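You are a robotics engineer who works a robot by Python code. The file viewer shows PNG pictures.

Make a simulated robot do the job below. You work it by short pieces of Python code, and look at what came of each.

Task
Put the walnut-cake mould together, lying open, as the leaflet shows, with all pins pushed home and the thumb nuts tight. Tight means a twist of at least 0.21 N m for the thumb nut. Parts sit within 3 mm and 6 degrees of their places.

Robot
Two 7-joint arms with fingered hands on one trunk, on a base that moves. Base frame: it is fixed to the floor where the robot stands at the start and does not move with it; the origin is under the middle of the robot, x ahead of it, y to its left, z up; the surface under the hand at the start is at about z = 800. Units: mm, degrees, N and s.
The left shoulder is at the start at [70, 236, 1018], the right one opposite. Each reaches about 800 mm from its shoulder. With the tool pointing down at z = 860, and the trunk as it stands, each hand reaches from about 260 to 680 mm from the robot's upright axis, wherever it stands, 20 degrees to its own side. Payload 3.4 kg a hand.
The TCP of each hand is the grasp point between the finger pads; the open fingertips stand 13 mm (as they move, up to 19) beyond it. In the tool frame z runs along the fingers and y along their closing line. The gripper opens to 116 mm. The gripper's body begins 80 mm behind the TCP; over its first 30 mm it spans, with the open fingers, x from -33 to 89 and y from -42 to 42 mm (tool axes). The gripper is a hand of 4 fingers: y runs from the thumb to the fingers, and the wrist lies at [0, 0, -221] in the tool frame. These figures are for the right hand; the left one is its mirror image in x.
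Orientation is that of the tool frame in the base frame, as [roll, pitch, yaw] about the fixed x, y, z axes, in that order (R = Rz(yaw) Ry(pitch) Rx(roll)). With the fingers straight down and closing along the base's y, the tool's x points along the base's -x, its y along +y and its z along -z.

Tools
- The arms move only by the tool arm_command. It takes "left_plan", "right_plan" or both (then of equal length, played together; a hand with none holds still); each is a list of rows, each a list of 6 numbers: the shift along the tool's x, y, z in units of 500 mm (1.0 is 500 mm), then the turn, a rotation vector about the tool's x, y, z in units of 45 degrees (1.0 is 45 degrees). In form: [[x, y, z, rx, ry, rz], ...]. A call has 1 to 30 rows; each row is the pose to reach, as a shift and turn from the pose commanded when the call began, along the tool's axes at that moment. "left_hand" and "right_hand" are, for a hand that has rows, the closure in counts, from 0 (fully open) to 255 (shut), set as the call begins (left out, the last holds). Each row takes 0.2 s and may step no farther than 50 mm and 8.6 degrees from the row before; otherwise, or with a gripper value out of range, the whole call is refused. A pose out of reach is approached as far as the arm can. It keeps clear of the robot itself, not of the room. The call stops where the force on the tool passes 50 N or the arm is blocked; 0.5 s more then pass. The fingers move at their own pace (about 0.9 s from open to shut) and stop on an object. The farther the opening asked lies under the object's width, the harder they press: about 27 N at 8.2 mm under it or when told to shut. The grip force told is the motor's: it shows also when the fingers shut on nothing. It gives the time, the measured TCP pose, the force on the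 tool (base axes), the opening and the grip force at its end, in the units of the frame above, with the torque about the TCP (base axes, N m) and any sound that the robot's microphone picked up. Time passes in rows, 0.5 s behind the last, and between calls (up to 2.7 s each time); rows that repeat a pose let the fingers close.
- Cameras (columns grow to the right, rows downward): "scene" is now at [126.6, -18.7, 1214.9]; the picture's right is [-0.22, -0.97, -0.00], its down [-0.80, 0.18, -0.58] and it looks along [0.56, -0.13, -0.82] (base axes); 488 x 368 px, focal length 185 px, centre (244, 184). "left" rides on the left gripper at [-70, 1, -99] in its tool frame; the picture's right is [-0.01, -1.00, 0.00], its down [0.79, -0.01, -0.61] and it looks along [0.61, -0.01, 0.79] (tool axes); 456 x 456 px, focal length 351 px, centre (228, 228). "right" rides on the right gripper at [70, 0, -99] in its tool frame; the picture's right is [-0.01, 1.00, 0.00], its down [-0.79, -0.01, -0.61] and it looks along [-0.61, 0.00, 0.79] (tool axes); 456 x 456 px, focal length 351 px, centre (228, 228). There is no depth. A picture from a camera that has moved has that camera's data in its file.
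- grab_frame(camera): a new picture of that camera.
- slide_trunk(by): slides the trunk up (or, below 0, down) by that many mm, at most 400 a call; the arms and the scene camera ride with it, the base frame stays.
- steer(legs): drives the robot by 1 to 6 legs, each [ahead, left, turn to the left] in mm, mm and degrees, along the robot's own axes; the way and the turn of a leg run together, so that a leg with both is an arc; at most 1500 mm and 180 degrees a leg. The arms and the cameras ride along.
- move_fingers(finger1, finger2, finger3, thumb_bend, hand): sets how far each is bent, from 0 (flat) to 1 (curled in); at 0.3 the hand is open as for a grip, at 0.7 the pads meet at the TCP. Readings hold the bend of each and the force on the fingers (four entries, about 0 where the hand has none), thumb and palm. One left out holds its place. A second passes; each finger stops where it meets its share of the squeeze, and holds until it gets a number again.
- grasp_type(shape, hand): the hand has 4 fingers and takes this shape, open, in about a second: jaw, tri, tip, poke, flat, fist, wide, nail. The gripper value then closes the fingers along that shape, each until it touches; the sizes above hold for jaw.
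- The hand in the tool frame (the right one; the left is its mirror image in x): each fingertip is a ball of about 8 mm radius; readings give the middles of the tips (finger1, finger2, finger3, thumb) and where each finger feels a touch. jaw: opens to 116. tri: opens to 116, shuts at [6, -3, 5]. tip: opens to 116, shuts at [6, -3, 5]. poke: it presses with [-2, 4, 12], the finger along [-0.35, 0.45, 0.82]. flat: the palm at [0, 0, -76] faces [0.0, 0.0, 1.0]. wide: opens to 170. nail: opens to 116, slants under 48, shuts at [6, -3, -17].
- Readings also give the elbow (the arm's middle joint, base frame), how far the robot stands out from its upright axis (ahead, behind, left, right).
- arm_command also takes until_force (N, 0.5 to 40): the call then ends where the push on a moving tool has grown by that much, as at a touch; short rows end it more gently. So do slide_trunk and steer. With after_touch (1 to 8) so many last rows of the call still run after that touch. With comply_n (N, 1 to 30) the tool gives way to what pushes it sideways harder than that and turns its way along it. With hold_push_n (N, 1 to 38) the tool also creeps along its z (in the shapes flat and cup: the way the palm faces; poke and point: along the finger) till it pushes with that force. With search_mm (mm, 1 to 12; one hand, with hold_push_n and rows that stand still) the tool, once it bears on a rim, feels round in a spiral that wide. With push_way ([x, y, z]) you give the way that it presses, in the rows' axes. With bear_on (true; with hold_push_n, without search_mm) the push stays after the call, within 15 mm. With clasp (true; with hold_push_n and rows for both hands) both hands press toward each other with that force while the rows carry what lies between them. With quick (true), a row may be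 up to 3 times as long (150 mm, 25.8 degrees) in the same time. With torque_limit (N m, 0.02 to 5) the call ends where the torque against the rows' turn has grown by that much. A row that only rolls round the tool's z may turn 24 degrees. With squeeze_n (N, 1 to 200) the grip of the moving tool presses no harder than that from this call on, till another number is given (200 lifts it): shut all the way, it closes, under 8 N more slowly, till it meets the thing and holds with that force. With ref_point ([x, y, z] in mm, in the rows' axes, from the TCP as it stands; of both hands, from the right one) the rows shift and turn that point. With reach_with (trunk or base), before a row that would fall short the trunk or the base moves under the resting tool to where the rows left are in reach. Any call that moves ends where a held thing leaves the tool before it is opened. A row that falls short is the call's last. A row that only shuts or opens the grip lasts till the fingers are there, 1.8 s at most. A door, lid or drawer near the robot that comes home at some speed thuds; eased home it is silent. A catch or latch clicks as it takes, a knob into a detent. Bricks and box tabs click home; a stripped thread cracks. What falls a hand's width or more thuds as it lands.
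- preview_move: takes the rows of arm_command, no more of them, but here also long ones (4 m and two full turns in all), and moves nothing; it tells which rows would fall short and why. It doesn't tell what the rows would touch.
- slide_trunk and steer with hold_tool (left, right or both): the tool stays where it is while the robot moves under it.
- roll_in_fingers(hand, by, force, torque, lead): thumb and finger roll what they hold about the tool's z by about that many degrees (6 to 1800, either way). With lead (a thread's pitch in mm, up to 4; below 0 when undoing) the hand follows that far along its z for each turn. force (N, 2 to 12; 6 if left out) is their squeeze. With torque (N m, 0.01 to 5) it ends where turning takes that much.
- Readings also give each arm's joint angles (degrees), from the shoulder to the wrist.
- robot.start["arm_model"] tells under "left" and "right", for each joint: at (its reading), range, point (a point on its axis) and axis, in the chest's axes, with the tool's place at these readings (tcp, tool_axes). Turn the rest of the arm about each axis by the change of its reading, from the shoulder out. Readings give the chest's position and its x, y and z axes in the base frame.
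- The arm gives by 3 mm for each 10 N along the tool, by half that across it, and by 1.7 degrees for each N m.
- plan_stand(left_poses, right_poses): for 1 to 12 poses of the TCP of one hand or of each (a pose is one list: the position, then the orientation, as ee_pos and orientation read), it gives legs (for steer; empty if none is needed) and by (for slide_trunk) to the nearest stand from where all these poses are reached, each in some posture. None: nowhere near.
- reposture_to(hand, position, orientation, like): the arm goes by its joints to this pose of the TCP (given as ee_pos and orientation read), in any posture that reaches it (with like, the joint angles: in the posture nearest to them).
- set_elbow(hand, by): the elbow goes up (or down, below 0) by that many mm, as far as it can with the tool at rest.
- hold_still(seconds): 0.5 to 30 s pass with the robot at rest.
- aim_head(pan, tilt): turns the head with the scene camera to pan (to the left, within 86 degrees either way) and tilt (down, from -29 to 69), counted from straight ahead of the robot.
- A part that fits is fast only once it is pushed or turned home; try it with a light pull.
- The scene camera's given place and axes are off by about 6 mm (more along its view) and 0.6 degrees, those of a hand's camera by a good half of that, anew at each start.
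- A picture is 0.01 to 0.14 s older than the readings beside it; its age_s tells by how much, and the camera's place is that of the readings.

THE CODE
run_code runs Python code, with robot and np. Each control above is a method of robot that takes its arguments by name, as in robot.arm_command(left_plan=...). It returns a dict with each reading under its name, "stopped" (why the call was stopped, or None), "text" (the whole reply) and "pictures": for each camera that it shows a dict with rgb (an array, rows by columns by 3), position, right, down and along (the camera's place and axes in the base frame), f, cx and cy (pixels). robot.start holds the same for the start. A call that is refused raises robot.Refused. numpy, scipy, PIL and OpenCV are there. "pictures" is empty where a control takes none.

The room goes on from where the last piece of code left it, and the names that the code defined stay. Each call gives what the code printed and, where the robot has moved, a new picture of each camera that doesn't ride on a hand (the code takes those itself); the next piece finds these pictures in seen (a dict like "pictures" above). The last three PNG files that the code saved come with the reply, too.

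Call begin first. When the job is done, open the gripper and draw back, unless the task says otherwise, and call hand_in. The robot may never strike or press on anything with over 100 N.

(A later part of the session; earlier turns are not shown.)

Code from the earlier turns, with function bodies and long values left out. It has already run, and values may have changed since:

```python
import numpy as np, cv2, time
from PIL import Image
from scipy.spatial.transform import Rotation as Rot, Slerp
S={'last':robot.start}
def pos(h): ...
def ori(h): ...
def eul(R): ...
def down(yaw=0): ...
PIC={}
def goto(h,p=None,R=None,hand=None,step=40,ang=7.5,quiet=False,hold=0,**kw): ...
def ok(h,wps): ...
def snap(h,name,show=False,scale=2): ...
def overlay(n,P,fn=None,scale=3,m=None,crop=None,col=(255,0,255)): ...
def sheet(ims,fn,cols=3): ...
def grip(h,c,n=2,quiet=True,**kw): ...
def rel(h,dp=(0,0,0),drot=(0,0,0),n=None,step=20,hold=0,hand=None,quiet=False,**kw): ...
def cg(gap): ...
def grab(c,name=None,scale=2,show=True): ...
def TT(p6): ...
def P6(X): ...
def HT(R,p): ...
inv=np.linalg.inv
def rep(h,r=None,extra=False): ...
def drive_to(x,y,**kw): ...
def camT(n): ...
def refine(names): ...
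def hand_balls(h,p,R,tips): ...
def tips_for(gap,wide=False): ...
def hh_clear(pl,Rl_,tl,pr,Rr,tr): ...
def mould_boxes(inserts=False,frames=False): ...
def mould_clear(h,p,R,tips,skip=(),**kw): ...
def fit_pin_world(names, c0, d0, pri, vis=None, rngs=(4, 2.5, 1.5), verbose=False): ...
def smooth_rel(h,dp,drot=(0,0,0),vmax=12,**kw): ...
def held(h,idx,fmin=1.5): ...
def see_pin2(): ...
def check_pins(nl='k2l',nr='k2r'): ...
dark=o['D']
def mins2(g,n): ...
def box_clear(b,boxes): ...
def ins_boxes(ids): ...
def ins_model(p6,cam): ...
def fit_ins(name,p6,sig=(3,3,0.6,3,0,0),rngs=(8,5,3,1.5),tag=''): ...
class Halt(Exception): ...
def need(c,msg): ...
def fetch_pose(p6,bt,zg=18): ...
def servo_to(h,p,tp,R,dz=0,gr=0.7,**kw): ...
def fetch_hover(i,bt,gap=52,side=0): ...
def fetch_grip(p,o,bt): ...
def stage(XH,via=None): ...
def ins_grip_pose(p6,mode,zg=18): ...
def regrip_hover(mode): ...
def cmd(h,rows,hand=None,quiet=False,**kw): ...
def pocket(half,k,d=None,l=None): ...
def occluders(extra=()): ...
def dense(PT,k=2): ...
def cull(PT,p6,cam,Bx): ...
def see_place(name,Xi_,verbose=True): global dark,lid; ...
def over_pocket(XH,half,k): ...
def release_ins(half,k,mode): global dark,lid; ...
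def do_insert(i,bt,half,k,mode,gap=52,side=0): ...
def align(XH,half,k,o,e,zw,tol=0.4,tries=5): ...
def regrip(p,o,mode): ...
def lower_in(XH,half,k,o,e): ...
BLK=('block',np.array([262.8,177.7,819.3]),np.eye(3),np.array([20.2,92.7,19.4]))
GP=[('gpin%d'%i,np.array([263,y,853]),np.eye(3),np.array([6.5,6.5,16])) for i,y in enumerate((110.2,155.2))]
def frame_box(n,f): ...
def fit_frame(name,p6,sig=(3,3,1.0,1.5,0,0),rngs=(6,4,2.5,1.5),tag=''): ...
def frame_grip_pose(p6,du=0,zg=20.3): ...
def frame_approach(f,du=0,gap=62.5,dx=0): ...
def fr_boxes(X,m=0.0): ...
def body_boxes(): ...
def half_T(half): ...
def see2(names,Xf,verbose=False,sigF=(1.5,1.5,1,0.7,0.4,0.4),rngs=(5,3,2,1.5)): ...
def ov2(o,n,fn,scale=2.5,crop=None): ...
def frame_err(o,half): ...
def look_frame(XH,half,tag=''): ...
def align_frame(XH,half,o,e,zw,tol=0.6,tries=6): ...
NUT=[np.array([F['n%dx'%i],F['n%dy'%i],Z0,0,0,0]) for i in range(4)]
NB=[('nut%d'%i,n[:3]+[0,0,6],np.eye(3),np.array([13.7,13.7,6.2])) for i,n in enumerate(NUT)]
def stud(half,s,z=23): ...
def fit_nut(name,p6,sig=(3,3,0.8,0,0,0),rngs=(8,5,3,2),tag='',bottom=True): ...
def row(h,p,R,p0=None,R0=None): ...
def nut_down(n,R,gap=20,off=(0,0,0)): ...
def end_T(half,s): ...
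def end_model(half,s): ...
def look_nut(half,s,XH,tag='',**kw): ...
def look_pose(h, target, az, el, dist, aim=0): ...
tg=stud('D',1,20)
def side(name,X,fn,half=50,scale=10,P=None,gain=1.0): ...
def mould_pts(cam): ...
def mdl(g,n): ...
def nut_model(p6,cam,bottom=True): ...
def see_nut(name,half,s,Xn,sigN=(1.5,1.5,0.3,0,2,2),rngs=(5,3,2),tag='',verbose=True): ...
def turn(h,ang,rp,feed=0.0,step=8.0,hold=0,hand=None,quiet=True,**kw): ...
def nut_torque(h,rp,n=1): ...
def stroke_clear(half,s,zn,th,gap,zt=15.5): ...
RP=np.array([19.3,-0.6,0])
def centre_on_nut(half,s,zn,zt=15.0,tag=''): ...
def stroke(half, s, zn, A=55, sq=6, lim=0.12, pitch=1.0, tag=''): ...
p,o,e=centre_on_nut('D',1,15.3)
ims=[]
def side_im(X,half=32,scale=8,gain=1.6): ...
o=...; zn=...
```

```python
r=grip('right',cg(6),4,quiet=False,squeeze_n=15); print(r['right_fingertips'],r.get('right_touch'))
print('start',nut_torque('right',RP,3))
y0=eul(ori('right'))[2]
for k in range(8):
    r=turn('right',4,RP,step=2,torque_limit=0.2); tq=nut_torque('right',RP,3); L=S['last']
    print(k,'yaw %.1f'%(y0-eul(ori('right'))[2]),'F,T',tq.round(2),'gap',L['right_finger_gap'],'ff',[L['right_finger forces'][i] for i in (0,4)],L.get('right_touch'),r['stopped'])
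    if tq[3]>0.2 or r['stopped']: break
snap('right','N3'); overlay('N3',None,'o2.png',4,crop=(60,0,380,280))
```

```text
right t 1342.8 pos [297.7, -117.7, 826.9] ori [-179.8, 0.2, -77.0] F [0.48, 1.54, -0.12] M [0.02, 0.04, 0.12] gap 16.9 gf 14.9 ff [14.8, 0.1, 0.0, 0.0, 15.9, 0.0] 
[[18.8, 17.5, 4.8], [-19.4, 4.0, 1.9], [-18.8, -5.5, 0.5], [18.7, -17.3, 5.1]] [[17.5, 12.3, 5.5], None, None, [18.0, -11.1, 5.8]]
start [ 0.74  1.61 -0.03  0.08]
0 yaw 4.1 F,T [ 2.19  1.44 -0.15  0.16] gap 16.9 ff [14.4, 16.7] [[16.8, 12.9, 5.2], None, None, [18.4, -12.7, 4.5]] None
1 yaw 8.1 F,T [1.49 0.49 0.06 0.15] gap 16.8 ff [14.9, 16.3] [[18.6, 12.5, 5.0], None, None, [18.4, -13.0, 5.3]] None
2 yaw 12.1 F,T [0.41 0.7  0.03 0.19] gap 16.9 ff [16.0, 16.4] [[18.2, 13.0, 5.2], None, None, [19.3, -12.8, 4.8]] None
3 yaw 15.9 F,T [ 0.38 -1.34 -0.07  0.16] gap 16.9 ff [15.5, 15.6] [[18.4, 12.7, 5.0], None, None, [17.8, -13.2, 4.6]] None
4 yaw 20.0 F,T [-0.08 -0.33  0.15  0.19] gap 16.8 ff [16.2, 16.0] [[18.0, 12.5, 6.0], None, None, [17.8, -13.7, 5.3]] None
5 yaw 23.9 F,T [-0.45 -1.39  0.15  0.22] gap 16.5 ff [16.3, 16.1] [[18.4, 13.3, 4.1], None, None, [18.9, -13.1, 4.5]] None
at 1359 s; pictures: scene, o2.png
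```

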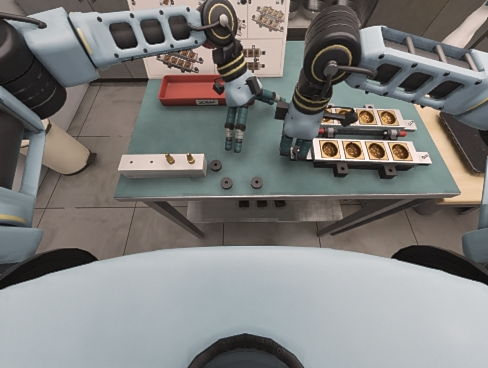

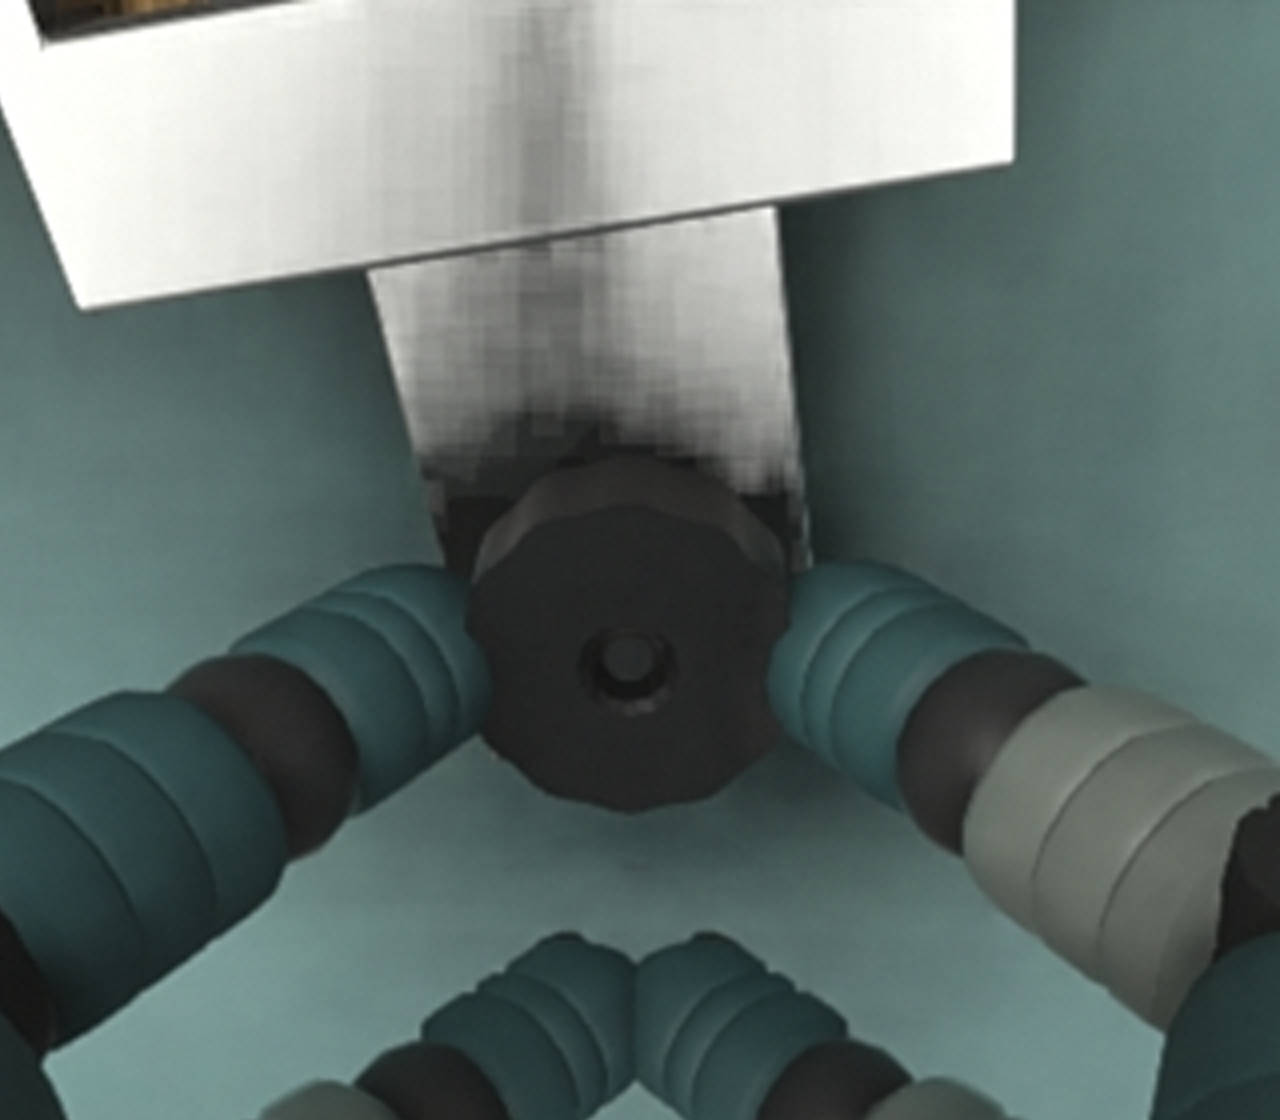

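```python
for k in range(8):
    r=turn('right',4,RP,step=2,torque_limit=0.2); tq=nut_torque('right',RP,4); L=S['last']
    print(k,'yaw %.1f'%(y0-eul(ori('right'))[2]),'F,T',tq.round(3),'gap',L['right_finger_gap'],'ff',[L['right_finger forces'][i] for i in (0,4)],r['stopped'])
    if tq[3]>0.285 or r['stopped']: break
print(nut_torque('right',RP,6))
snap('right','N3'); overlay('N3',None,'o2.png',4,crop=(60,0,380,280))
```

```text
0 yaw 28.1 F,T [ 0.1  -0.07 -0.06  0.21] gap 16.4 ff [16.3, 16.5] None
1 yaw 31.8 F,T [-0.53 -0.33  0.04  0.22] gap 16.4 ff [16.9, 16.4] None
2 yaw 36.1 F,T [1.34 0.03 1.48 0.22] gap 16.2 ff [15.8, 16.9] None
3 yaw 39.9 F,T [-1.42 -0.45 -0.01  0.24] gap 16.1 ff [17.7, 16.6] None
4 yaw 43.7 F,T [-0.41  0.03  0.87  0.28] gap 16.2 ff [18.6, 18.5] None
5 yaw 48.2 F,T [-0.46 -0.12 -0.05  0.27] gap 16.3 ff [18.5, 18.0] None
6 yaw 51.7 F,T [-0.73 -0.34 -0.01  0.27] gap 16.3 ff [18.5, 18.0] None
7 yaw 55.8 F,T [-1.58 -0.04  0.2   0.3 ] gap 16.3 ff [19.3, 18.1] None
[-1.48 -0.2   0.02  0.3 ]
at 1386 s; pictures: scene, o2.png
```

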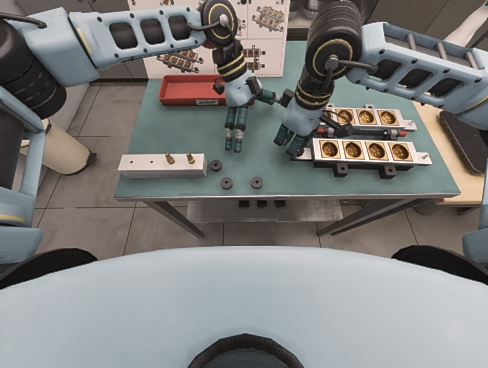

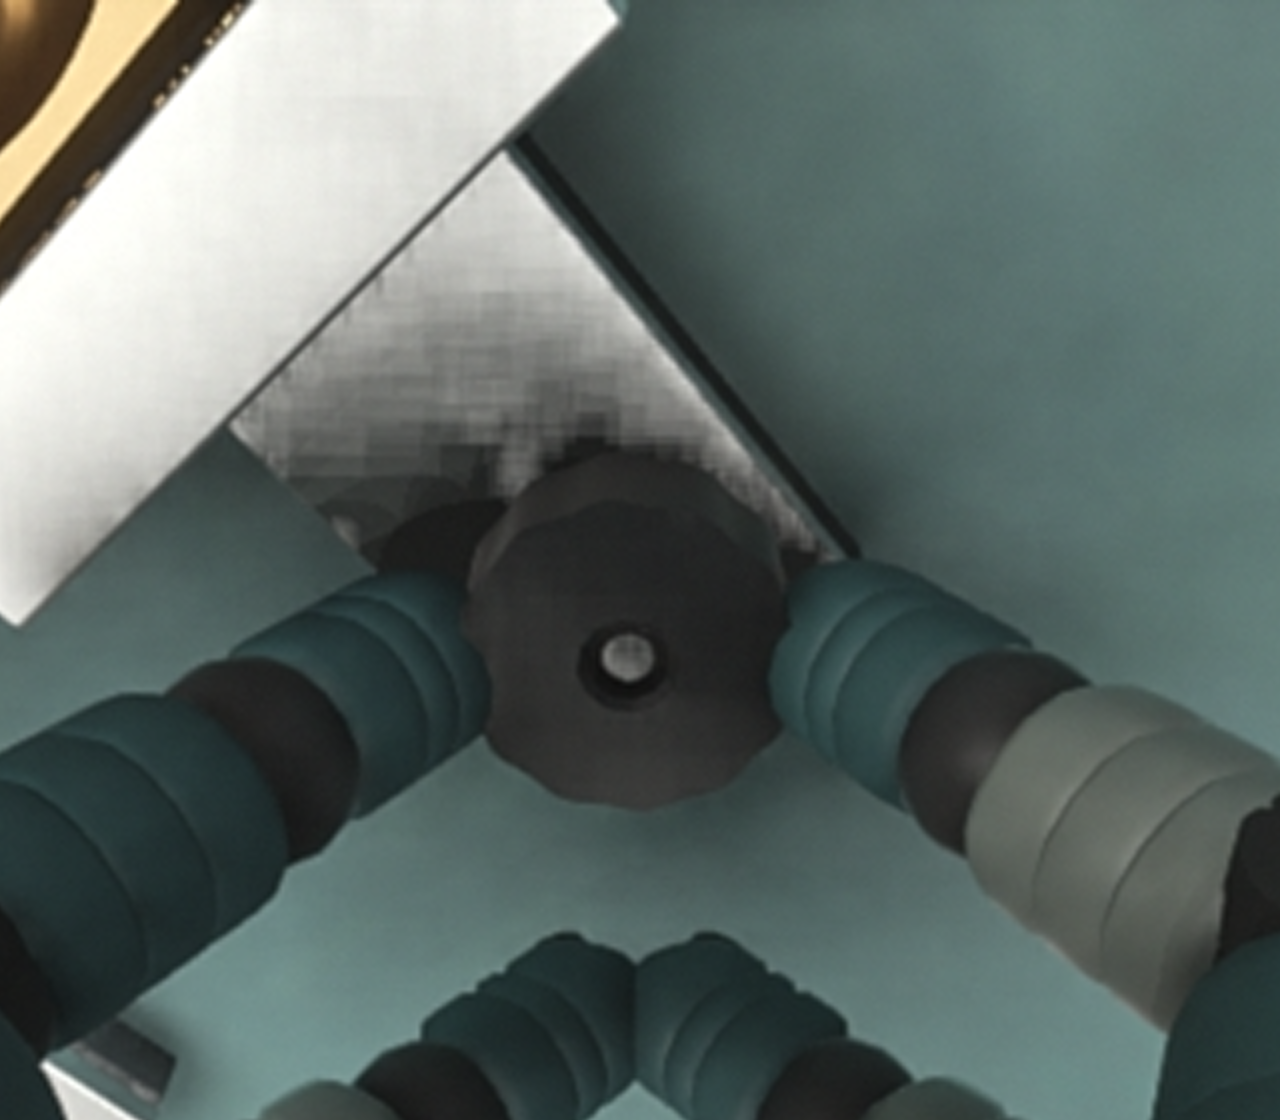

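```python
grip('right',cg(33),3); print('zero',nut_torque('right',RP,6))
rel('right',[0,0,25],step=6,quiet=True)
p=snap('right','N3'); o=see_nut('N3','D',1,HT(np.eye(3),stud('D',1,11)),sigN=(1.5,1.5,1.5,0,0.7,0.7),tag='tight'); Image.fromarray(side_im(tg,scale=14)).save('o2.png')
rel('left',[15,20,90],step=15,quiet=True); goto('left',[340,200,990],down(45),quiet=True); goto('left',[313,298,1000],down(0),quiet=True)
rel('right',[0,0,35],quiet=True)
def nut_down(n,R,gap=36,off=(19.3,-0.6,0)):
    off=R@np.array(off,float)
    goto('right',n[:3]+[0,0,85]-off,R,hand=cg(gap),quiet=True)
    r=goto('right',n[:3]+[0,0,31]-off,R,step=10,until_force=3,quiet=True); need(not r['stopped'],'touch')
    for k in range(5):
        p=snap('right','N1'); o=fit_nut('N1',n,sig=(3,3,0.4,0,0,0),tag='hover'); need(o['good'],'bad fit')
        e=o['N'][:3]+[0,0,31]-off-p['tcp']; print('   e',e)
        if np.abs(e[:2]).max()<0.8: break
        rel('right',e*0.65,quiet=True,until_force=3)
    r=rel('right',[0.6*e[0],0.6*e[1],e[2]-15.5],n=10,until_force=2,quiet=True)
    for k in range(4):
        p=snap('right','N1'); o=fit_nut('N1',n,sig=(3,3,0.4,0,0,0),tag='down'); e=o['N'][:3]+[0,0,15]-off-p['tcp']; print('   e',e,r['stopped'])
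        if np.abs(e).max()<0.8: break
        r=rel('right',e*0.6,quiet=True,until_force=2)
    overlay('N1',o['_P'],'o1.png',4,crop=(60,0,380,280)); return p,o
def nut_pick(o):
    r=grip('right',cg(12),7,quiet=False,squeeze_n=6); need(held('right',(0,4),2),'no pinch')
    smooth_rel('right',[0,0,8],vmax=3,quiet=True)
    p=snap('right','N2'); o=fit_nut('N2',o['N']+[0,0,8,0,0,0],sig=(2,2,0.8,0,3,3),tag='lifted',rngs=(5,3,2)); need(o['good'] and held('right',(0,4),2),'lost')
    XH=inv(HT(p['R'],p['tcp']))@TT(o['N']); print('  in tool',XH[:3,3],XH[:3,2]); overlay('N2',o['_P'],'o1.png',4,crop=(60,0,380,280)); return XH
p,o=nut_down(NUT[3],down(90)); XH=nut_pick(o)
```

```text
zero [ 0.1   0.16 -0.02  0.  ]
  nut tight vs stud [-0.24 -0.06 10.98] head [-0.2  -0.13] tilt [0.43 0.27] E shift [ 0.4 -0.3 -0.7  0. ] n 137 med 0.29
  nut hover [222.59 -34.68 799.75   0.     0.     0.  ] shift [-0.4  0.3 -0.   0.   0.   0. ] n 64 / 70 med 0.37 
   e [ 0.32  0.58 -0.28]
  nut down [222.98 -34.9  799.92   0.     0.     0.  ] shift [-0.   0.1  0.2  0.   0.   0. ] n 57 / 70 med 0.46 
   e [ 0.19 -0.18  0.24] None
right t 1410.0 pos [222.1, -15.2, 814.3] ori [-180.0, 0.0, -90.0] F [0.02, 0.0, 0.43] M [-0.03, -0.01, 0.01] gap 22.1 gf 5.4 ff [5.6, 0.0, 0.1, 0.1, 5.8, 0.0] 
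  nut lifted [222.99 -35.35 807.21   0.     0.47  -0.91] shift [ 0.  -0.4 -0.7  0.   0.5 -0.9] n 56 / 58 med 0.36 
  in tool [19.37 -0.31 15.1 ] [ 0.01  0.02 -1.  ]
at 1412 s; pictures: scene, o2.png, o1.png
```

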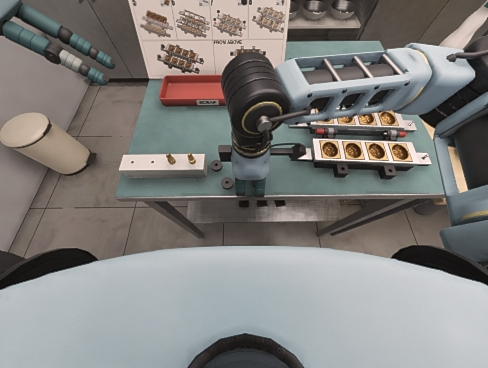

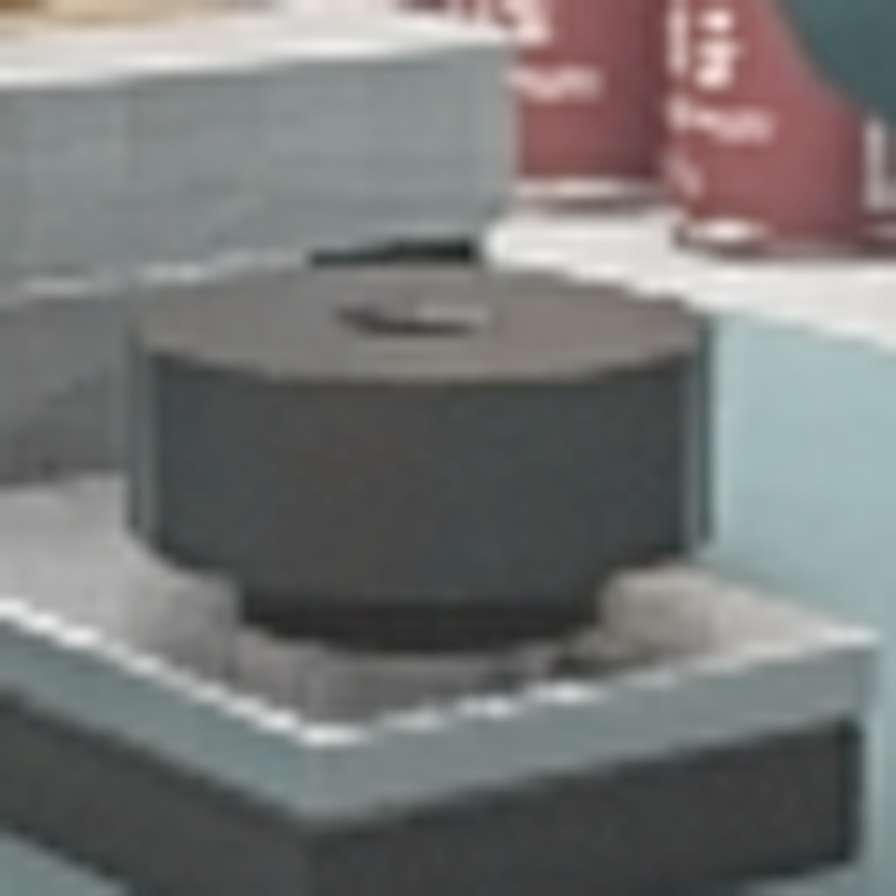

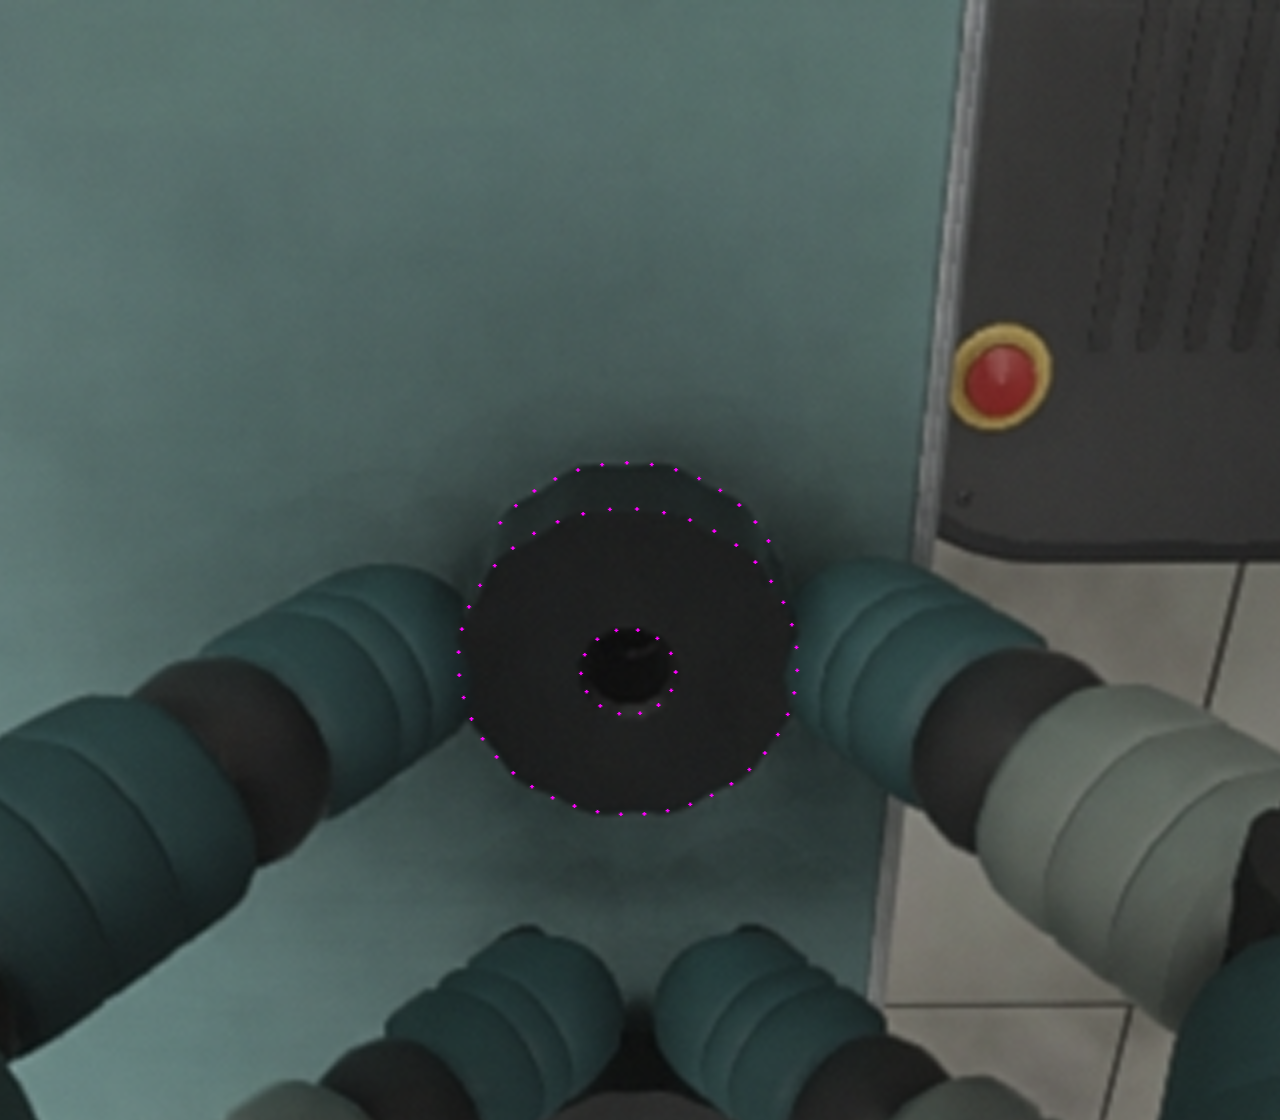

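```python
def nut_yaw(s): return dark[3]+(90 if s>0 else 270)
def nut_over(half,s,XH):
    Rw=down(nut_yaw(s)); tp=stud(half,s,23+36)-Rw@XH[:3,3]
    smooth_rel('right',tp-pos('right'),Rot.from_matrix(Rw@ori('right').T).as_rotvec(degrees=True),vmax=16,quiet=True); need(held('right',(0,4),1.5),'lost')
    p,o=look_nut(half,s,XH,'high'); overlay('N3',o['_P'],'o1.png',6,crop=(130,50,300,230)); need(o['_n']>80 and o['_med']<0.4 and np.abs(o['d'][:2]).max()<3.5,'not where expected')
    return o
def nut_on(half,s,XH,o):
    r=rel('right',[-0.7*o['d'][0],-0.7*o['d'][1],26-o['d'][2]],step=3,until_force=2,quiet=True); need(not r['stopped'],'touch')
    for it in range(5):
        p,o=look_nut(half,s,XH,'near')
        if np.hypot(*o['d'][:2])<0.6: break
        rel('right',[-0.6*o['d'][0],-0.6*o['d'][1],0],quiet=True,until_force=2)
    for it in range(6):
        dz=min(5.0,o['d'][2]-14.8)
        r=rel('right',[-0.6*o['dh'][0],-0.6*o['dh'][1],-dz],n=6,until_force=2.0,quiet=True)
        p,o=look_nut(half,s,XH,'down'+(' STOP' if r['stopped'] else ''),sigN=(1.5,1.5,0.4,0,4,4)); print('     F',S['last']['right_mean force'])
        if o['d'][2]<16.0 or S['last']['right_mean force'][2]>1.5: break
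    overlay('N3',o['_P'],'o2.png',4,crop=(60,0,380,280)); return p,o
smooth_rel('right',[0,0,54],vmax=8,quiet=True)
o=nut_over('L',1,XH); p,o=nut_on('L',1,XH,o)
```

```text
nut high vs stud [-0.51 -0.9  59.08] head [-0.45 -0.91] tilt [0.07 0.37] E shift [ 0.1  0.4 -0.2 -0.3] n 118 med 0.20
  nut near vs stud [-0.47 -0.31 26.94] head [-0.47 -0.22] tilt [-0.55  0.01] E shift [ 0.3  0.2 -0.6 -0.3] n 103 med 0.27
  nut down vs stud [-0.48 -0.49 21.64] head [-0.33 -0.62] tilt [0.85 0.94] E shift [ 0.3  0.2 -0.9 -0.2] n 102 med 0.24
     F [0.0, 0.35, -0.17]
  nut down vs stud [-0.09 -0.09 15.4 ] head [-0.   -0.17] tilt [0.49 0.54] E shift [-0.2 -0.7 -0.5 -0.1] n 106 med 0.20
     F [-0.62, -0.24, -1.81]
at 1428 s; pictures: scene, o1.png, o2.png
```

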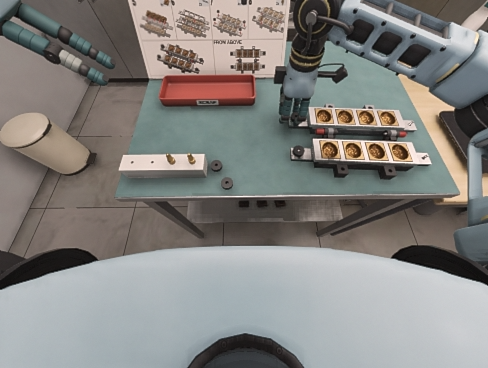

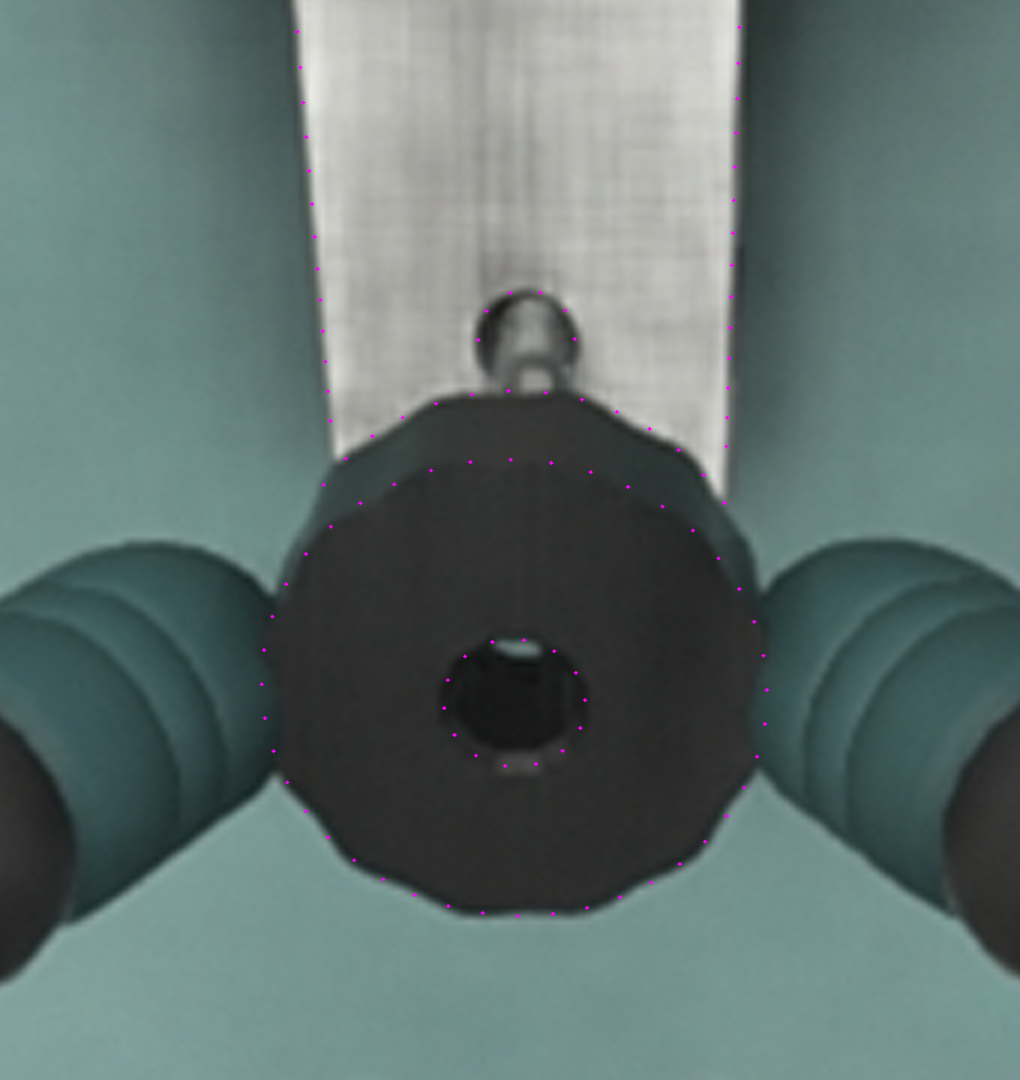

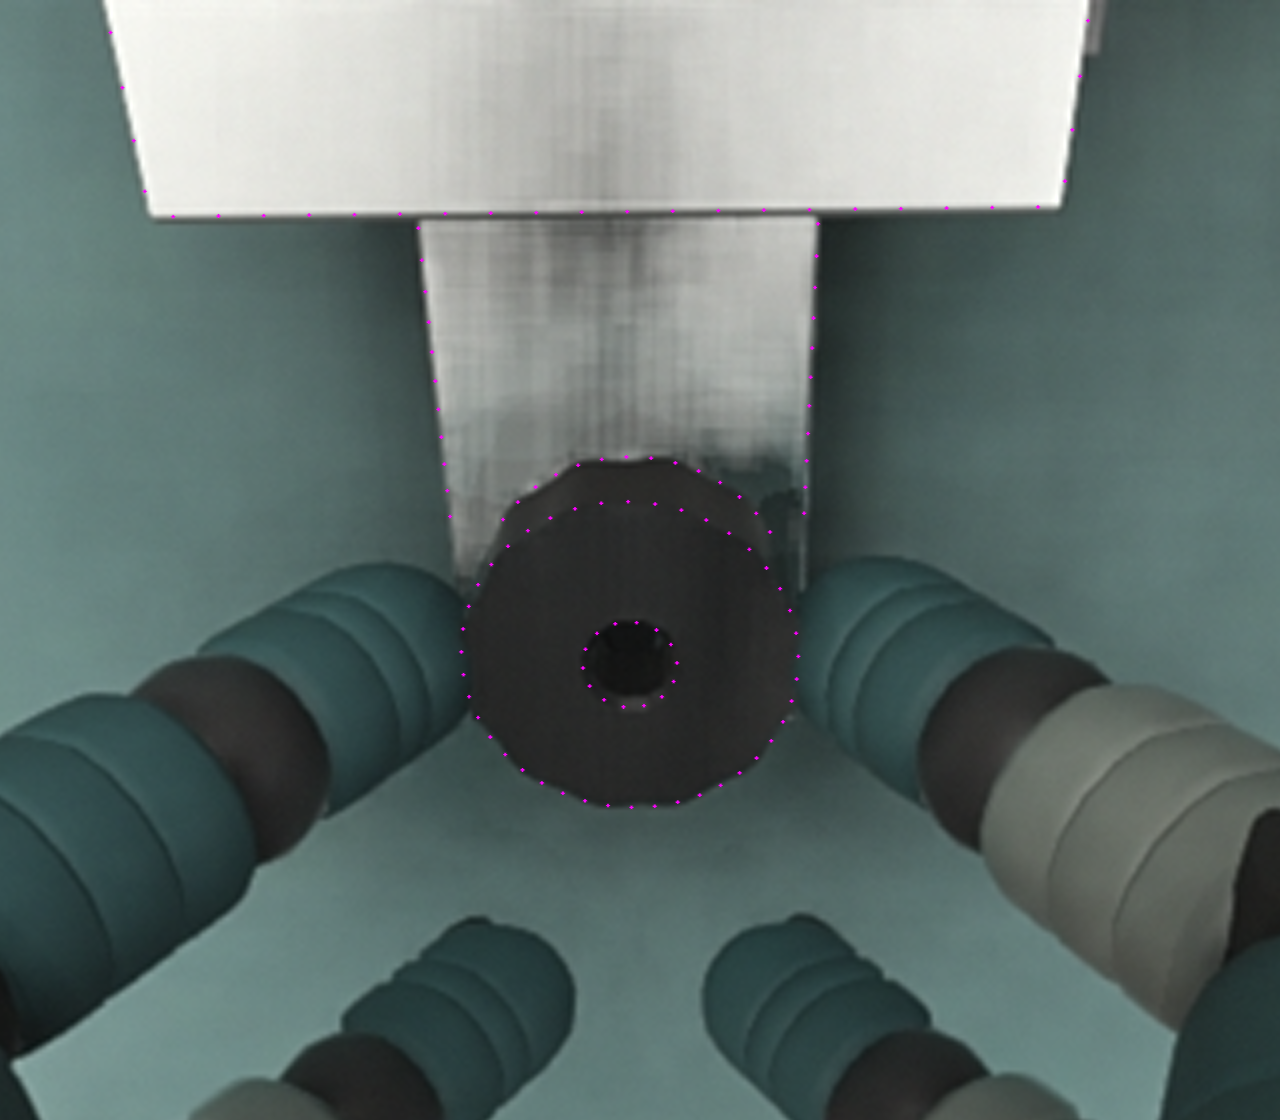

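```python
def cur_th(s): return (nut_yaw(s)-(eul(ori('right'))[2]+180)+180)%360-180
print('th',cur_th(1))
def nut_run(half,s,zn=15.4):
    rel('right',[0,0,-1.0],n=2,until_force=2.5,quiet=True)
    r=turn('right',50,RP,feed=0.15,step=6,torque_limit=0.12); print('  first',nut_torque('right',RP).round(2),r['stopped']); need(not r['stopped'],'torque in the first stroke')
    grip('right',cg(33),3); turn('right',-50-cur_th(s),RP,step=8.5)
    for k in range(26):
        o,got,st=stroke(half,s,zn,A=50,sq=7 if zn>12.5 else 9,lim=0.11,tag=str(k)); zn=0.5*zn+0.5*o['d'][2]-got/360
        if st:
            if zn<12.2: return zn
            raise Halt('torque while still high')
        need(zn>10.0,'no torque though down')
        if k==7: need(zn<14.6,'does not descend')
    raise Halt('too many strokes')
zn=nut_run('L',1); print(zn,cur_th(1),nut_torque('right',RP,3))
snap('right','N3'); overlay('N3',None,'o2.png',4,crop=(60,0,380,280))
```

```text
th 0.32400987922420654
  first [-1.3  -0.2  -0.8   0.03] None
   0 nut z 15.52 off [ 0.3 -0.1] tilt [0.7 0.2] in tool [18.8  0.4 15. ] E [ 0.5  0.5 -0.4 -0.5] n 124 med 0.42
      F0 [0.9, 0.39, 0.46] turned 100 end F,T [-0.5 -1.4 -0.4  0. ] ff [5.7, 5.9] 
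   1 nut z 15.58 off [ 0.3 -0.3] tilt [-0.1  0.5] in tool [19.8 -1.  14.8] E [ 0.4  0.4 -0.1 -0.5] n 123 med 0.40
      F0 [0.64, 0.65, 0.11] turned 100 end F,T [-2.4  -0.7  -0.1   0.03] ff [6.8, 6.2] 
   2 nut z 14.98 off [ 0.2 -0.1] tilt [0.2 1. ] in tool [19.3 -0.6 15.8] E [-0.1  0.4 -0.4 -0.5] n 128 med 0.34
      F0 [0.89, 1.64, 0.49] turned 100 end F,T [-0.7  -2.6   0.8   0.01] ff [6.0, 7.1] 
   3 nut z 15.27 off [ 0.5 -0.3] tilt [-0.1  0. ] in tool [19.  -1.  14.5] E [-0.1  0.2 -0.  -0.6] n 121 med 0.37
      F0 [0.88, 0.61, -0.02] turned 100 end F,T [-1.4  -0.6   0.3   0.04] ff [6.4, 6.4] 
   4 nut z 14.64 off [ 0.2 -0.2] tilt [0.3 0.9] in tool [18.3 -0.2 14.6] E [ 0.2  0.2 -0.7 -0.6] n 120 med 0.39
      F0 [1.29, 0.17, 0.4] turned 100 end F,T [ 1.4  -0.5   0.2   0.04] ff [6.0, 7.3] 
   5 nut z 14.56 off [ 0.3 -0.2] tilt [0.1 0.5] in tool [18.9 -1.3 14.9] E [ 0.7  0.1 -0.4 -0.5] n 120 med 0.36
      F0 [0.02, -0.22, -0.02] turned 100 end F,T [0.2  0.3  0.5  0.05] ff [5.9, 6.1] 
   6 nut z 14.03 off [ 0.2 -0.2] tilt [0.1 0.4] in tool [19.7 -0.2 15.6] E [ 0.8  1.  -0.3 -0.4] n 126 med 0.43
      F0 [1.28, 1.25, -0.1] turned 100 end F,T [ 2.6  -1.5  -0.2   0.05] ff [5.3, 7.8] 
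   7 nut z 13.45 off [ 0.1 -0.1] tilt [0.1 1.1] in tool [19.6  0.1 16. ] E [ 0.2  0.4 -1.1 -0.5] n 126 med 0.39
      F0 [1.97, 1.59, 0.16] turned 100 end F,T [ 1.6  -2.3  -0.4   0.02] ff [5.2, 7.2] 
   8 nut z 13.38 off [ 0.1 -0.1] tilt [0.5 1.3] in tool [19.  -1.1 14.7] E [-0.2  0.8 -0.4 -0.5] n 121 med 0.36
      F0 [0.22, 0.93, -0.09] turned 100 end F,T [ 0.5  -1.5  -0.3   0.03] ff [5.7, 7.5] 
   9 nut z 13.24 off [ 0.2 -0.1] tilt [0.4 0.7] in tool [18.6 -0.8 14.4] E [ 0.9  0.6 -0.8 -0.5] n 122 med 0.35
      F0 [1.21, 0.26, -0.15] turned 100 end F,T [ 2.4  -0.4   0.9  -0.01] ff [5.4, 6.9] 
   10 nut z 12.72 off [0.1 0. ] tilt [1.  0.8] in tool [20.  -0.3 14.3] E [ 0.2  0.3 -1.  -0.3] n 124 med 0.34
      F0 [0.67, 0.44, 0.2] turned 100 end F,T [-1.6  -1.2  -0.1   0.03] ff [5.9, 6.6] 
   11 nut z 12.50 off [ 0.1 -0.1] tilt [0.5 1.1] in tool [19.4 -0.7 15.4] E [ 0.7  0.3 -0.5 -0.5] n 124 med 0.36
      F0 [0.83, 0.95, 0.09] turned 100 end F,T [-0.1  0.6  0.3  0. ] ff [6.3, 5.8] 
   12 nut z 12.70 off [ 0.4 -0.1] tilt [1.  0.3] in tool [19.5 -2.3 14.8] E [ 0.2 -0.1 -0.1 -0.5] n 123 med 0.39
      F0 [0.1, 0.5, 0.2] turned 100 end F,T [-1.6  -1.2  -0.1   0.03] ff [8.0, 8.1] 
   13 nut z 12.18 off [ 0.2 -0.1] tilt [0.2 0.9] in tool [19.6  0.2 15. ] E [ 0.6  0.8 -0.5 -0.5] n 122 med 0.40
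      F0 [-0.35, 0.26, 0.34] turned 100 end F,T [-0.4  -0.6  -0.3   0.03] ff [7.9, 8.4] 
   14 nut z 11.98 off [ 0.1 -0.1] tilt [0.7 1.4] in tool [19.9 -0.  14.3] E [-0.   0.3 -1.4 -0.5] n 122 med 0.39
      F0 [-0.61, 0.91, -0.22] turned 100 end F,T [ 2.2  -0.6   0.1   0.01] ff [3.6, 5.6] 
   15 nut z 11.61 off [ 0.1 -0.1] tilt [0.4 1.2] in tool [18.6 -0.5 15.6] E [-0.6  0.4  0.  -0.5] n 123 med 0.36
right t 1581.5 pos [418.8, -128.6, 826.0] ori [-179.8, -0.1, -141.6] F [-0.6, -0.4, -0.5] M [0.04, -0.03, 0.06] gap 20.2 gf 9.1 ff [8.1, 0.1, 0.1, 0.0, 8.7, 0.0] STOP: stopped in row 13 (right hand): the torque grew by the amount asked; the commanded pose is now the measured one
      F0 [0.18, -0.29, -0.08] turned 98 end F,T [-0.6  -0.4  -0.5   0.06] ff [8.1, 8.7] STOP
stopped in row 13 (right hand): the torque grew by the amount asked; the commanded pose is now the measured one
11.365069501403365 48.42400987922423 [ 0.29 -0.63  0.12  0.08]
at 1584 s; pictures: scene, o2.png
```

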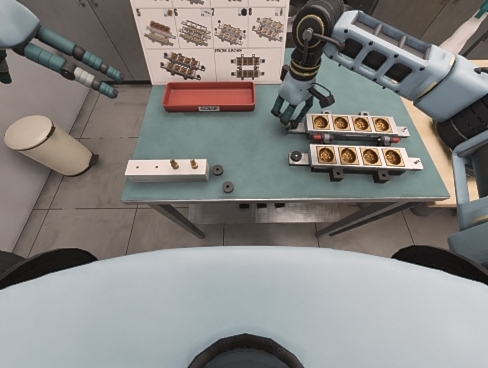

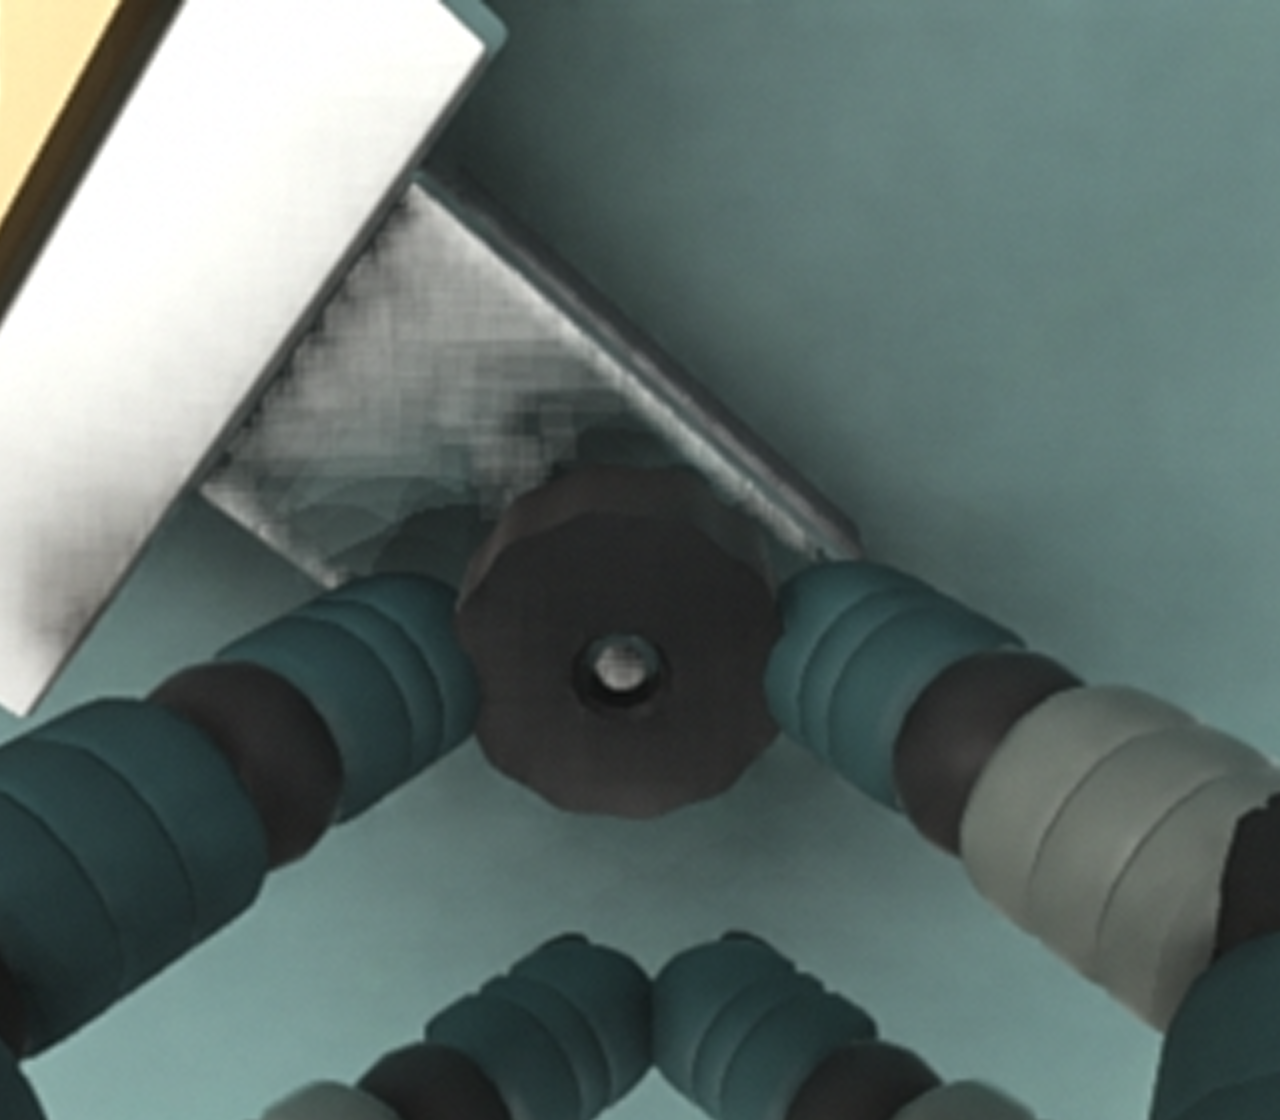

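```python
def nut_tight(half,s,goal=0.29):
    for g in range(3):
        grip('right',cg(33),3); turn('right',-45-cur_th(s),RP,step=8.5)
        for it in range(2):
            p,o,e=centre_on_nut(half,s,11.2,tag='regrip')
            if np.abs(e).max()<0.7: break
            rel('right',p['R']@(e*0.6),quiet=True)
        grip('right',cg(6),6,squeeze_n=16); need(held('right',(0,4),8),'no pinch')
        snap('right','T0'); T=0.0
        while cur_th(s)<44:
            st=10 if T<0.19 else (6 if T<0.25 else 4)
            r=turn('right',st,RP,step=2.5,torque_limit=0.3); tq=nut_torque('right',RP,2 if T<0.17 else 5); T=tq[3]; L=S['last']
            print('    th %.0f'%cur_th(s),'F,T',tq.round(3),'ff',[L['right_finger forces'][i] for i in (0,4)],'STOP' if r['stopped'] else '')
            if T>goal:
                T=nut_torque('right',RP,6)[3]; print('    check %.3f'%T)
                if T>goal-0.008:
                    snap('right','T1'); sheet([overlay(n,None,None,5,crop=(155,105,280,215)) for n in ('T0','T1')],'o1.png',2); return T
    raise Halt('not tight')
T=nut_tight('L',1)
```

```text
regrip nut z 11.44 off [ 0.1 -0. ] tilt [1.1 0.4] in tool [19.5 -0.9 14.5] E [ 0.6  0.2 -0.6 -0.8] n 125 med 0.38
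    th -35 F,T [-0.03  0.94  0.25  0.1 ] ff [14.3, 14.7] 
    th -25 F,T [-0.02 -1.69 -0.17  0.17] ff [15.1, 14.2] 
    th -16 F,T [-0.13 -1.59  0.03  0.17] ff [15.5, 15.0] 
    th -5 F,T [-0.47 -1.43 -0.05  0.19] ff [15.9, 15.2] 
    th 0 F,T [-1.96 -1.83  0.03  0.24] ff [17.0, 14.9] 
    th 6 F,T [-0.79  0.34  0.01  0.24] ff [16.1, 15.2] 
    th 13 F,T [-1.09 -1.25  0.12  0.26] ff [16.8, 16.1] 
    th 16 F,T [ 0.97 -1.99 -0.19  0.27] ff [17.1, 18.3] 
    th 21 F,T [-0.23 -0.14 -0.1   0.27] ff [17.1, 17.0] 
    th 24 F,T [-1.17  0.23  0.1   0.3 ] ff [18.0, 16.7] 
    check 0.304
at 1631 s; pictures: scene, o1.png
```

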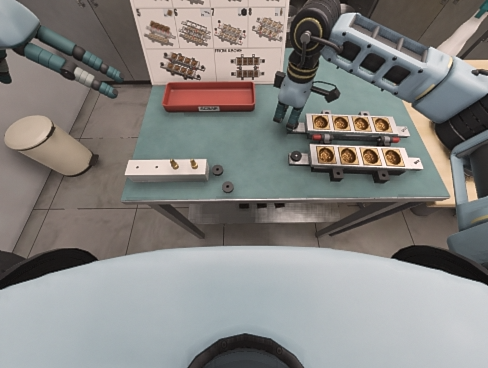

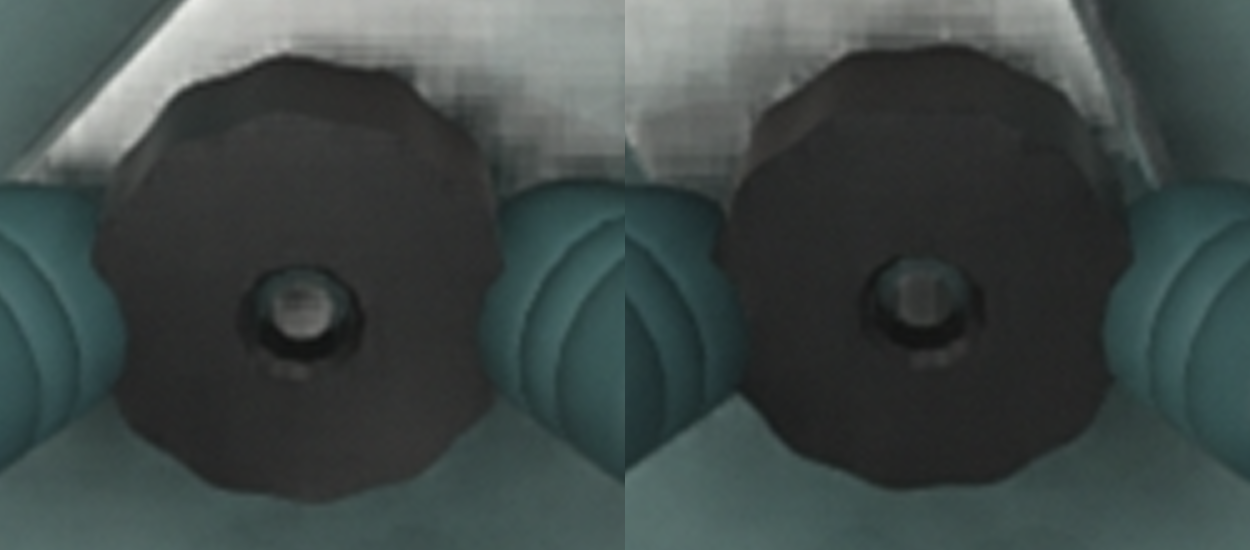

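```python
def nut_leave(half,s):
    grip('right',cg(33),3); print('zero',nut_torque('right',RP,4))
    rel('right',[0,0,25],step=6,quiet=True); turn('right',-cur_th(s),RP)
    p=snap('right','N3'); o=see_nut('N3',half,s,HT(np.eye(3),stud(half,s,11)),sigN=(1.5,1.5,1.5,0,0.7,0.7),tag='tight')
    rel('right',[0,0,50],quiet=True)
nut_leave('L',1)
goto('right',[300,-40,915],down(90),quiet=True); goto('right',[300,-20,915],down(180),quiet=True); goto('right',[280,0,915],down(270),quiet=True)
print(S['last']['right_joint angles'])
for i in (2,0):
    R=down(270); tp=NUT[i][:3]+[0,0,15]-R@RP
    print(i,box_clear(hand_balls('right',tp,R,tips_for(36)),[BLK]+GP+[NB[2-i]]),ok('right',[(tp+[0,0,70],R),(tp,R)]))
```

```text
zero [ 0.08 -0.08 -0.13  0.01]
  nut tight vs stud [-0.12  0.1  11.02] head [-0.03  0.08] tilt [0.11 0.55] E shift [ 1.1 -0.4 -0.2 -0.5] n 113 med 0.28
[97.4, 18.9, -79.0, 110.1, -78.8, 99.8, -87.3]
2 {'nut0': 6.0} every row is in reach
0 {'nut2': -2.3} every row is in reach
at 1647 s; pictures: scene
```

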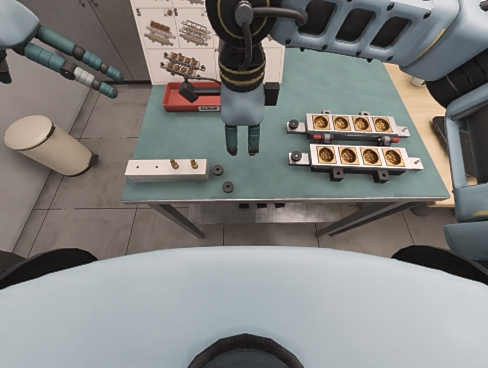

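```python
p,o=nut_down(NUT[2],down(270)); XH=nut_pick(o)
smooth_rel('right',[0,0,65],vmax=8,quiet=True)
smooth_rel('right',np.array([330,-60,888])-pos('right'),vmax=14,quiet=True); need(held('right',(0,4),2),'lost')
drive_to(-100,0); need(held('right',(0,4),1.5),'lost')
drive_to(-100,-320); rep('right'); need(held('right',(0,4),1.5),'lost')
p=snap('right','N2'); o=fit_nut('N2',P6(HT(p['R'],p['tcp'])@XH)*[1,1,1,0,0,0],sig=(2,2,0.5,0,3,3),tag='carried',rngs=(5,3,2)); overlay('N2',o['_P'],'o1.png',2.5)
print((inv(HT(p['R'],p['tcp']))@TT(o['N']))[:3,3],S['last']['right_joint angles'])
```

```text
nut hover [222.92  35.25 799.75   0.     0.     0.  ] shift [ 0.  1. -0.  0.  0.  0.] n 60 / 70 med 0.39 
   e [-0.7   1.1   2.42]
  nut hover [222.82  35.52 800.2    0.     0.     0.  ] shift [-0.1  1.2  0.4  0.   0.   0. ] n 62 / 70 med 0.38 
   e [-0.58  0.12  0.6 ]
  nut down [222.62  35.86 800.01   0.     0.     0.  ] shift [-0.3  1.6  0.3  0.   0.   0. ] n 67 / 70 med 0.42 
   e [-0.09  1.48  0.21] None
  nut down [222.67  35.88 800.     0.     0.     0.  ] shift [-0.2  1.6  0.3  0.   0.   0. ] n 68 / 70 med 0.44 
   e [-0.1   1.5   0.21] None
  nut down [222.68  35.27 800.6    0.     0.     0.  ] shift [-0.2  1.   0.9  0.   0.   0. ] n 69 / 70 med 0.43 
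   e [-0.02  0.72 -0.24] None
right t 1659.6 pos [223.2, 15.8, 816.2] ori [180.0, -0.1, 89.8] F [0.0, 0.1, 0.41] M [0.05, -0.01, 0.0] gap 19.7 gf 2.6 ff [3.9, 0.0, 0.0, 0.0, 3.9, 0.0] 
  nut lifted [223.26  35.94 807.43   0.    -0.18   0.64] shift [ 0.6  0.7 -1.2  0.  -0.2  0.6] n 53 / 57 med 0.43 
  in tool [20.54 -0.23 15.88] [ 0.    0.01 -1.  ]
base [-101.6, 0.1, -0.0] stands [480.0, 263.0, 550.0, 407.0] None
base [-95.6, -322.5, -0.0] stands [479.0, 263.0, 550.0, 408.0] None
right t 1671.8 pos [303.2, -378.4, 887.7] ori [-179.9, 0.0, 90.0] F [0.1, -0.1, -0.9] M [-0.02, 0.04, -0.02] gap 19.4 gf 3.4 ff [3.5, 0.0, 0.0, 0.0, 3.8, 0.1] 
  nut carried [ 303.61 -358.82  870.66    0.     -0.18    0.91] shift [-0.  -0.  -0.9  0.  -0.2  0.9] n 57 / 57 med 0.54 
[20.51 -0.24 16.77] [94.3, 29.8, -81.5, 109.5, -83.0, 98.6, -99.6]
at 1672 s; pictures: scene, o1.png
```

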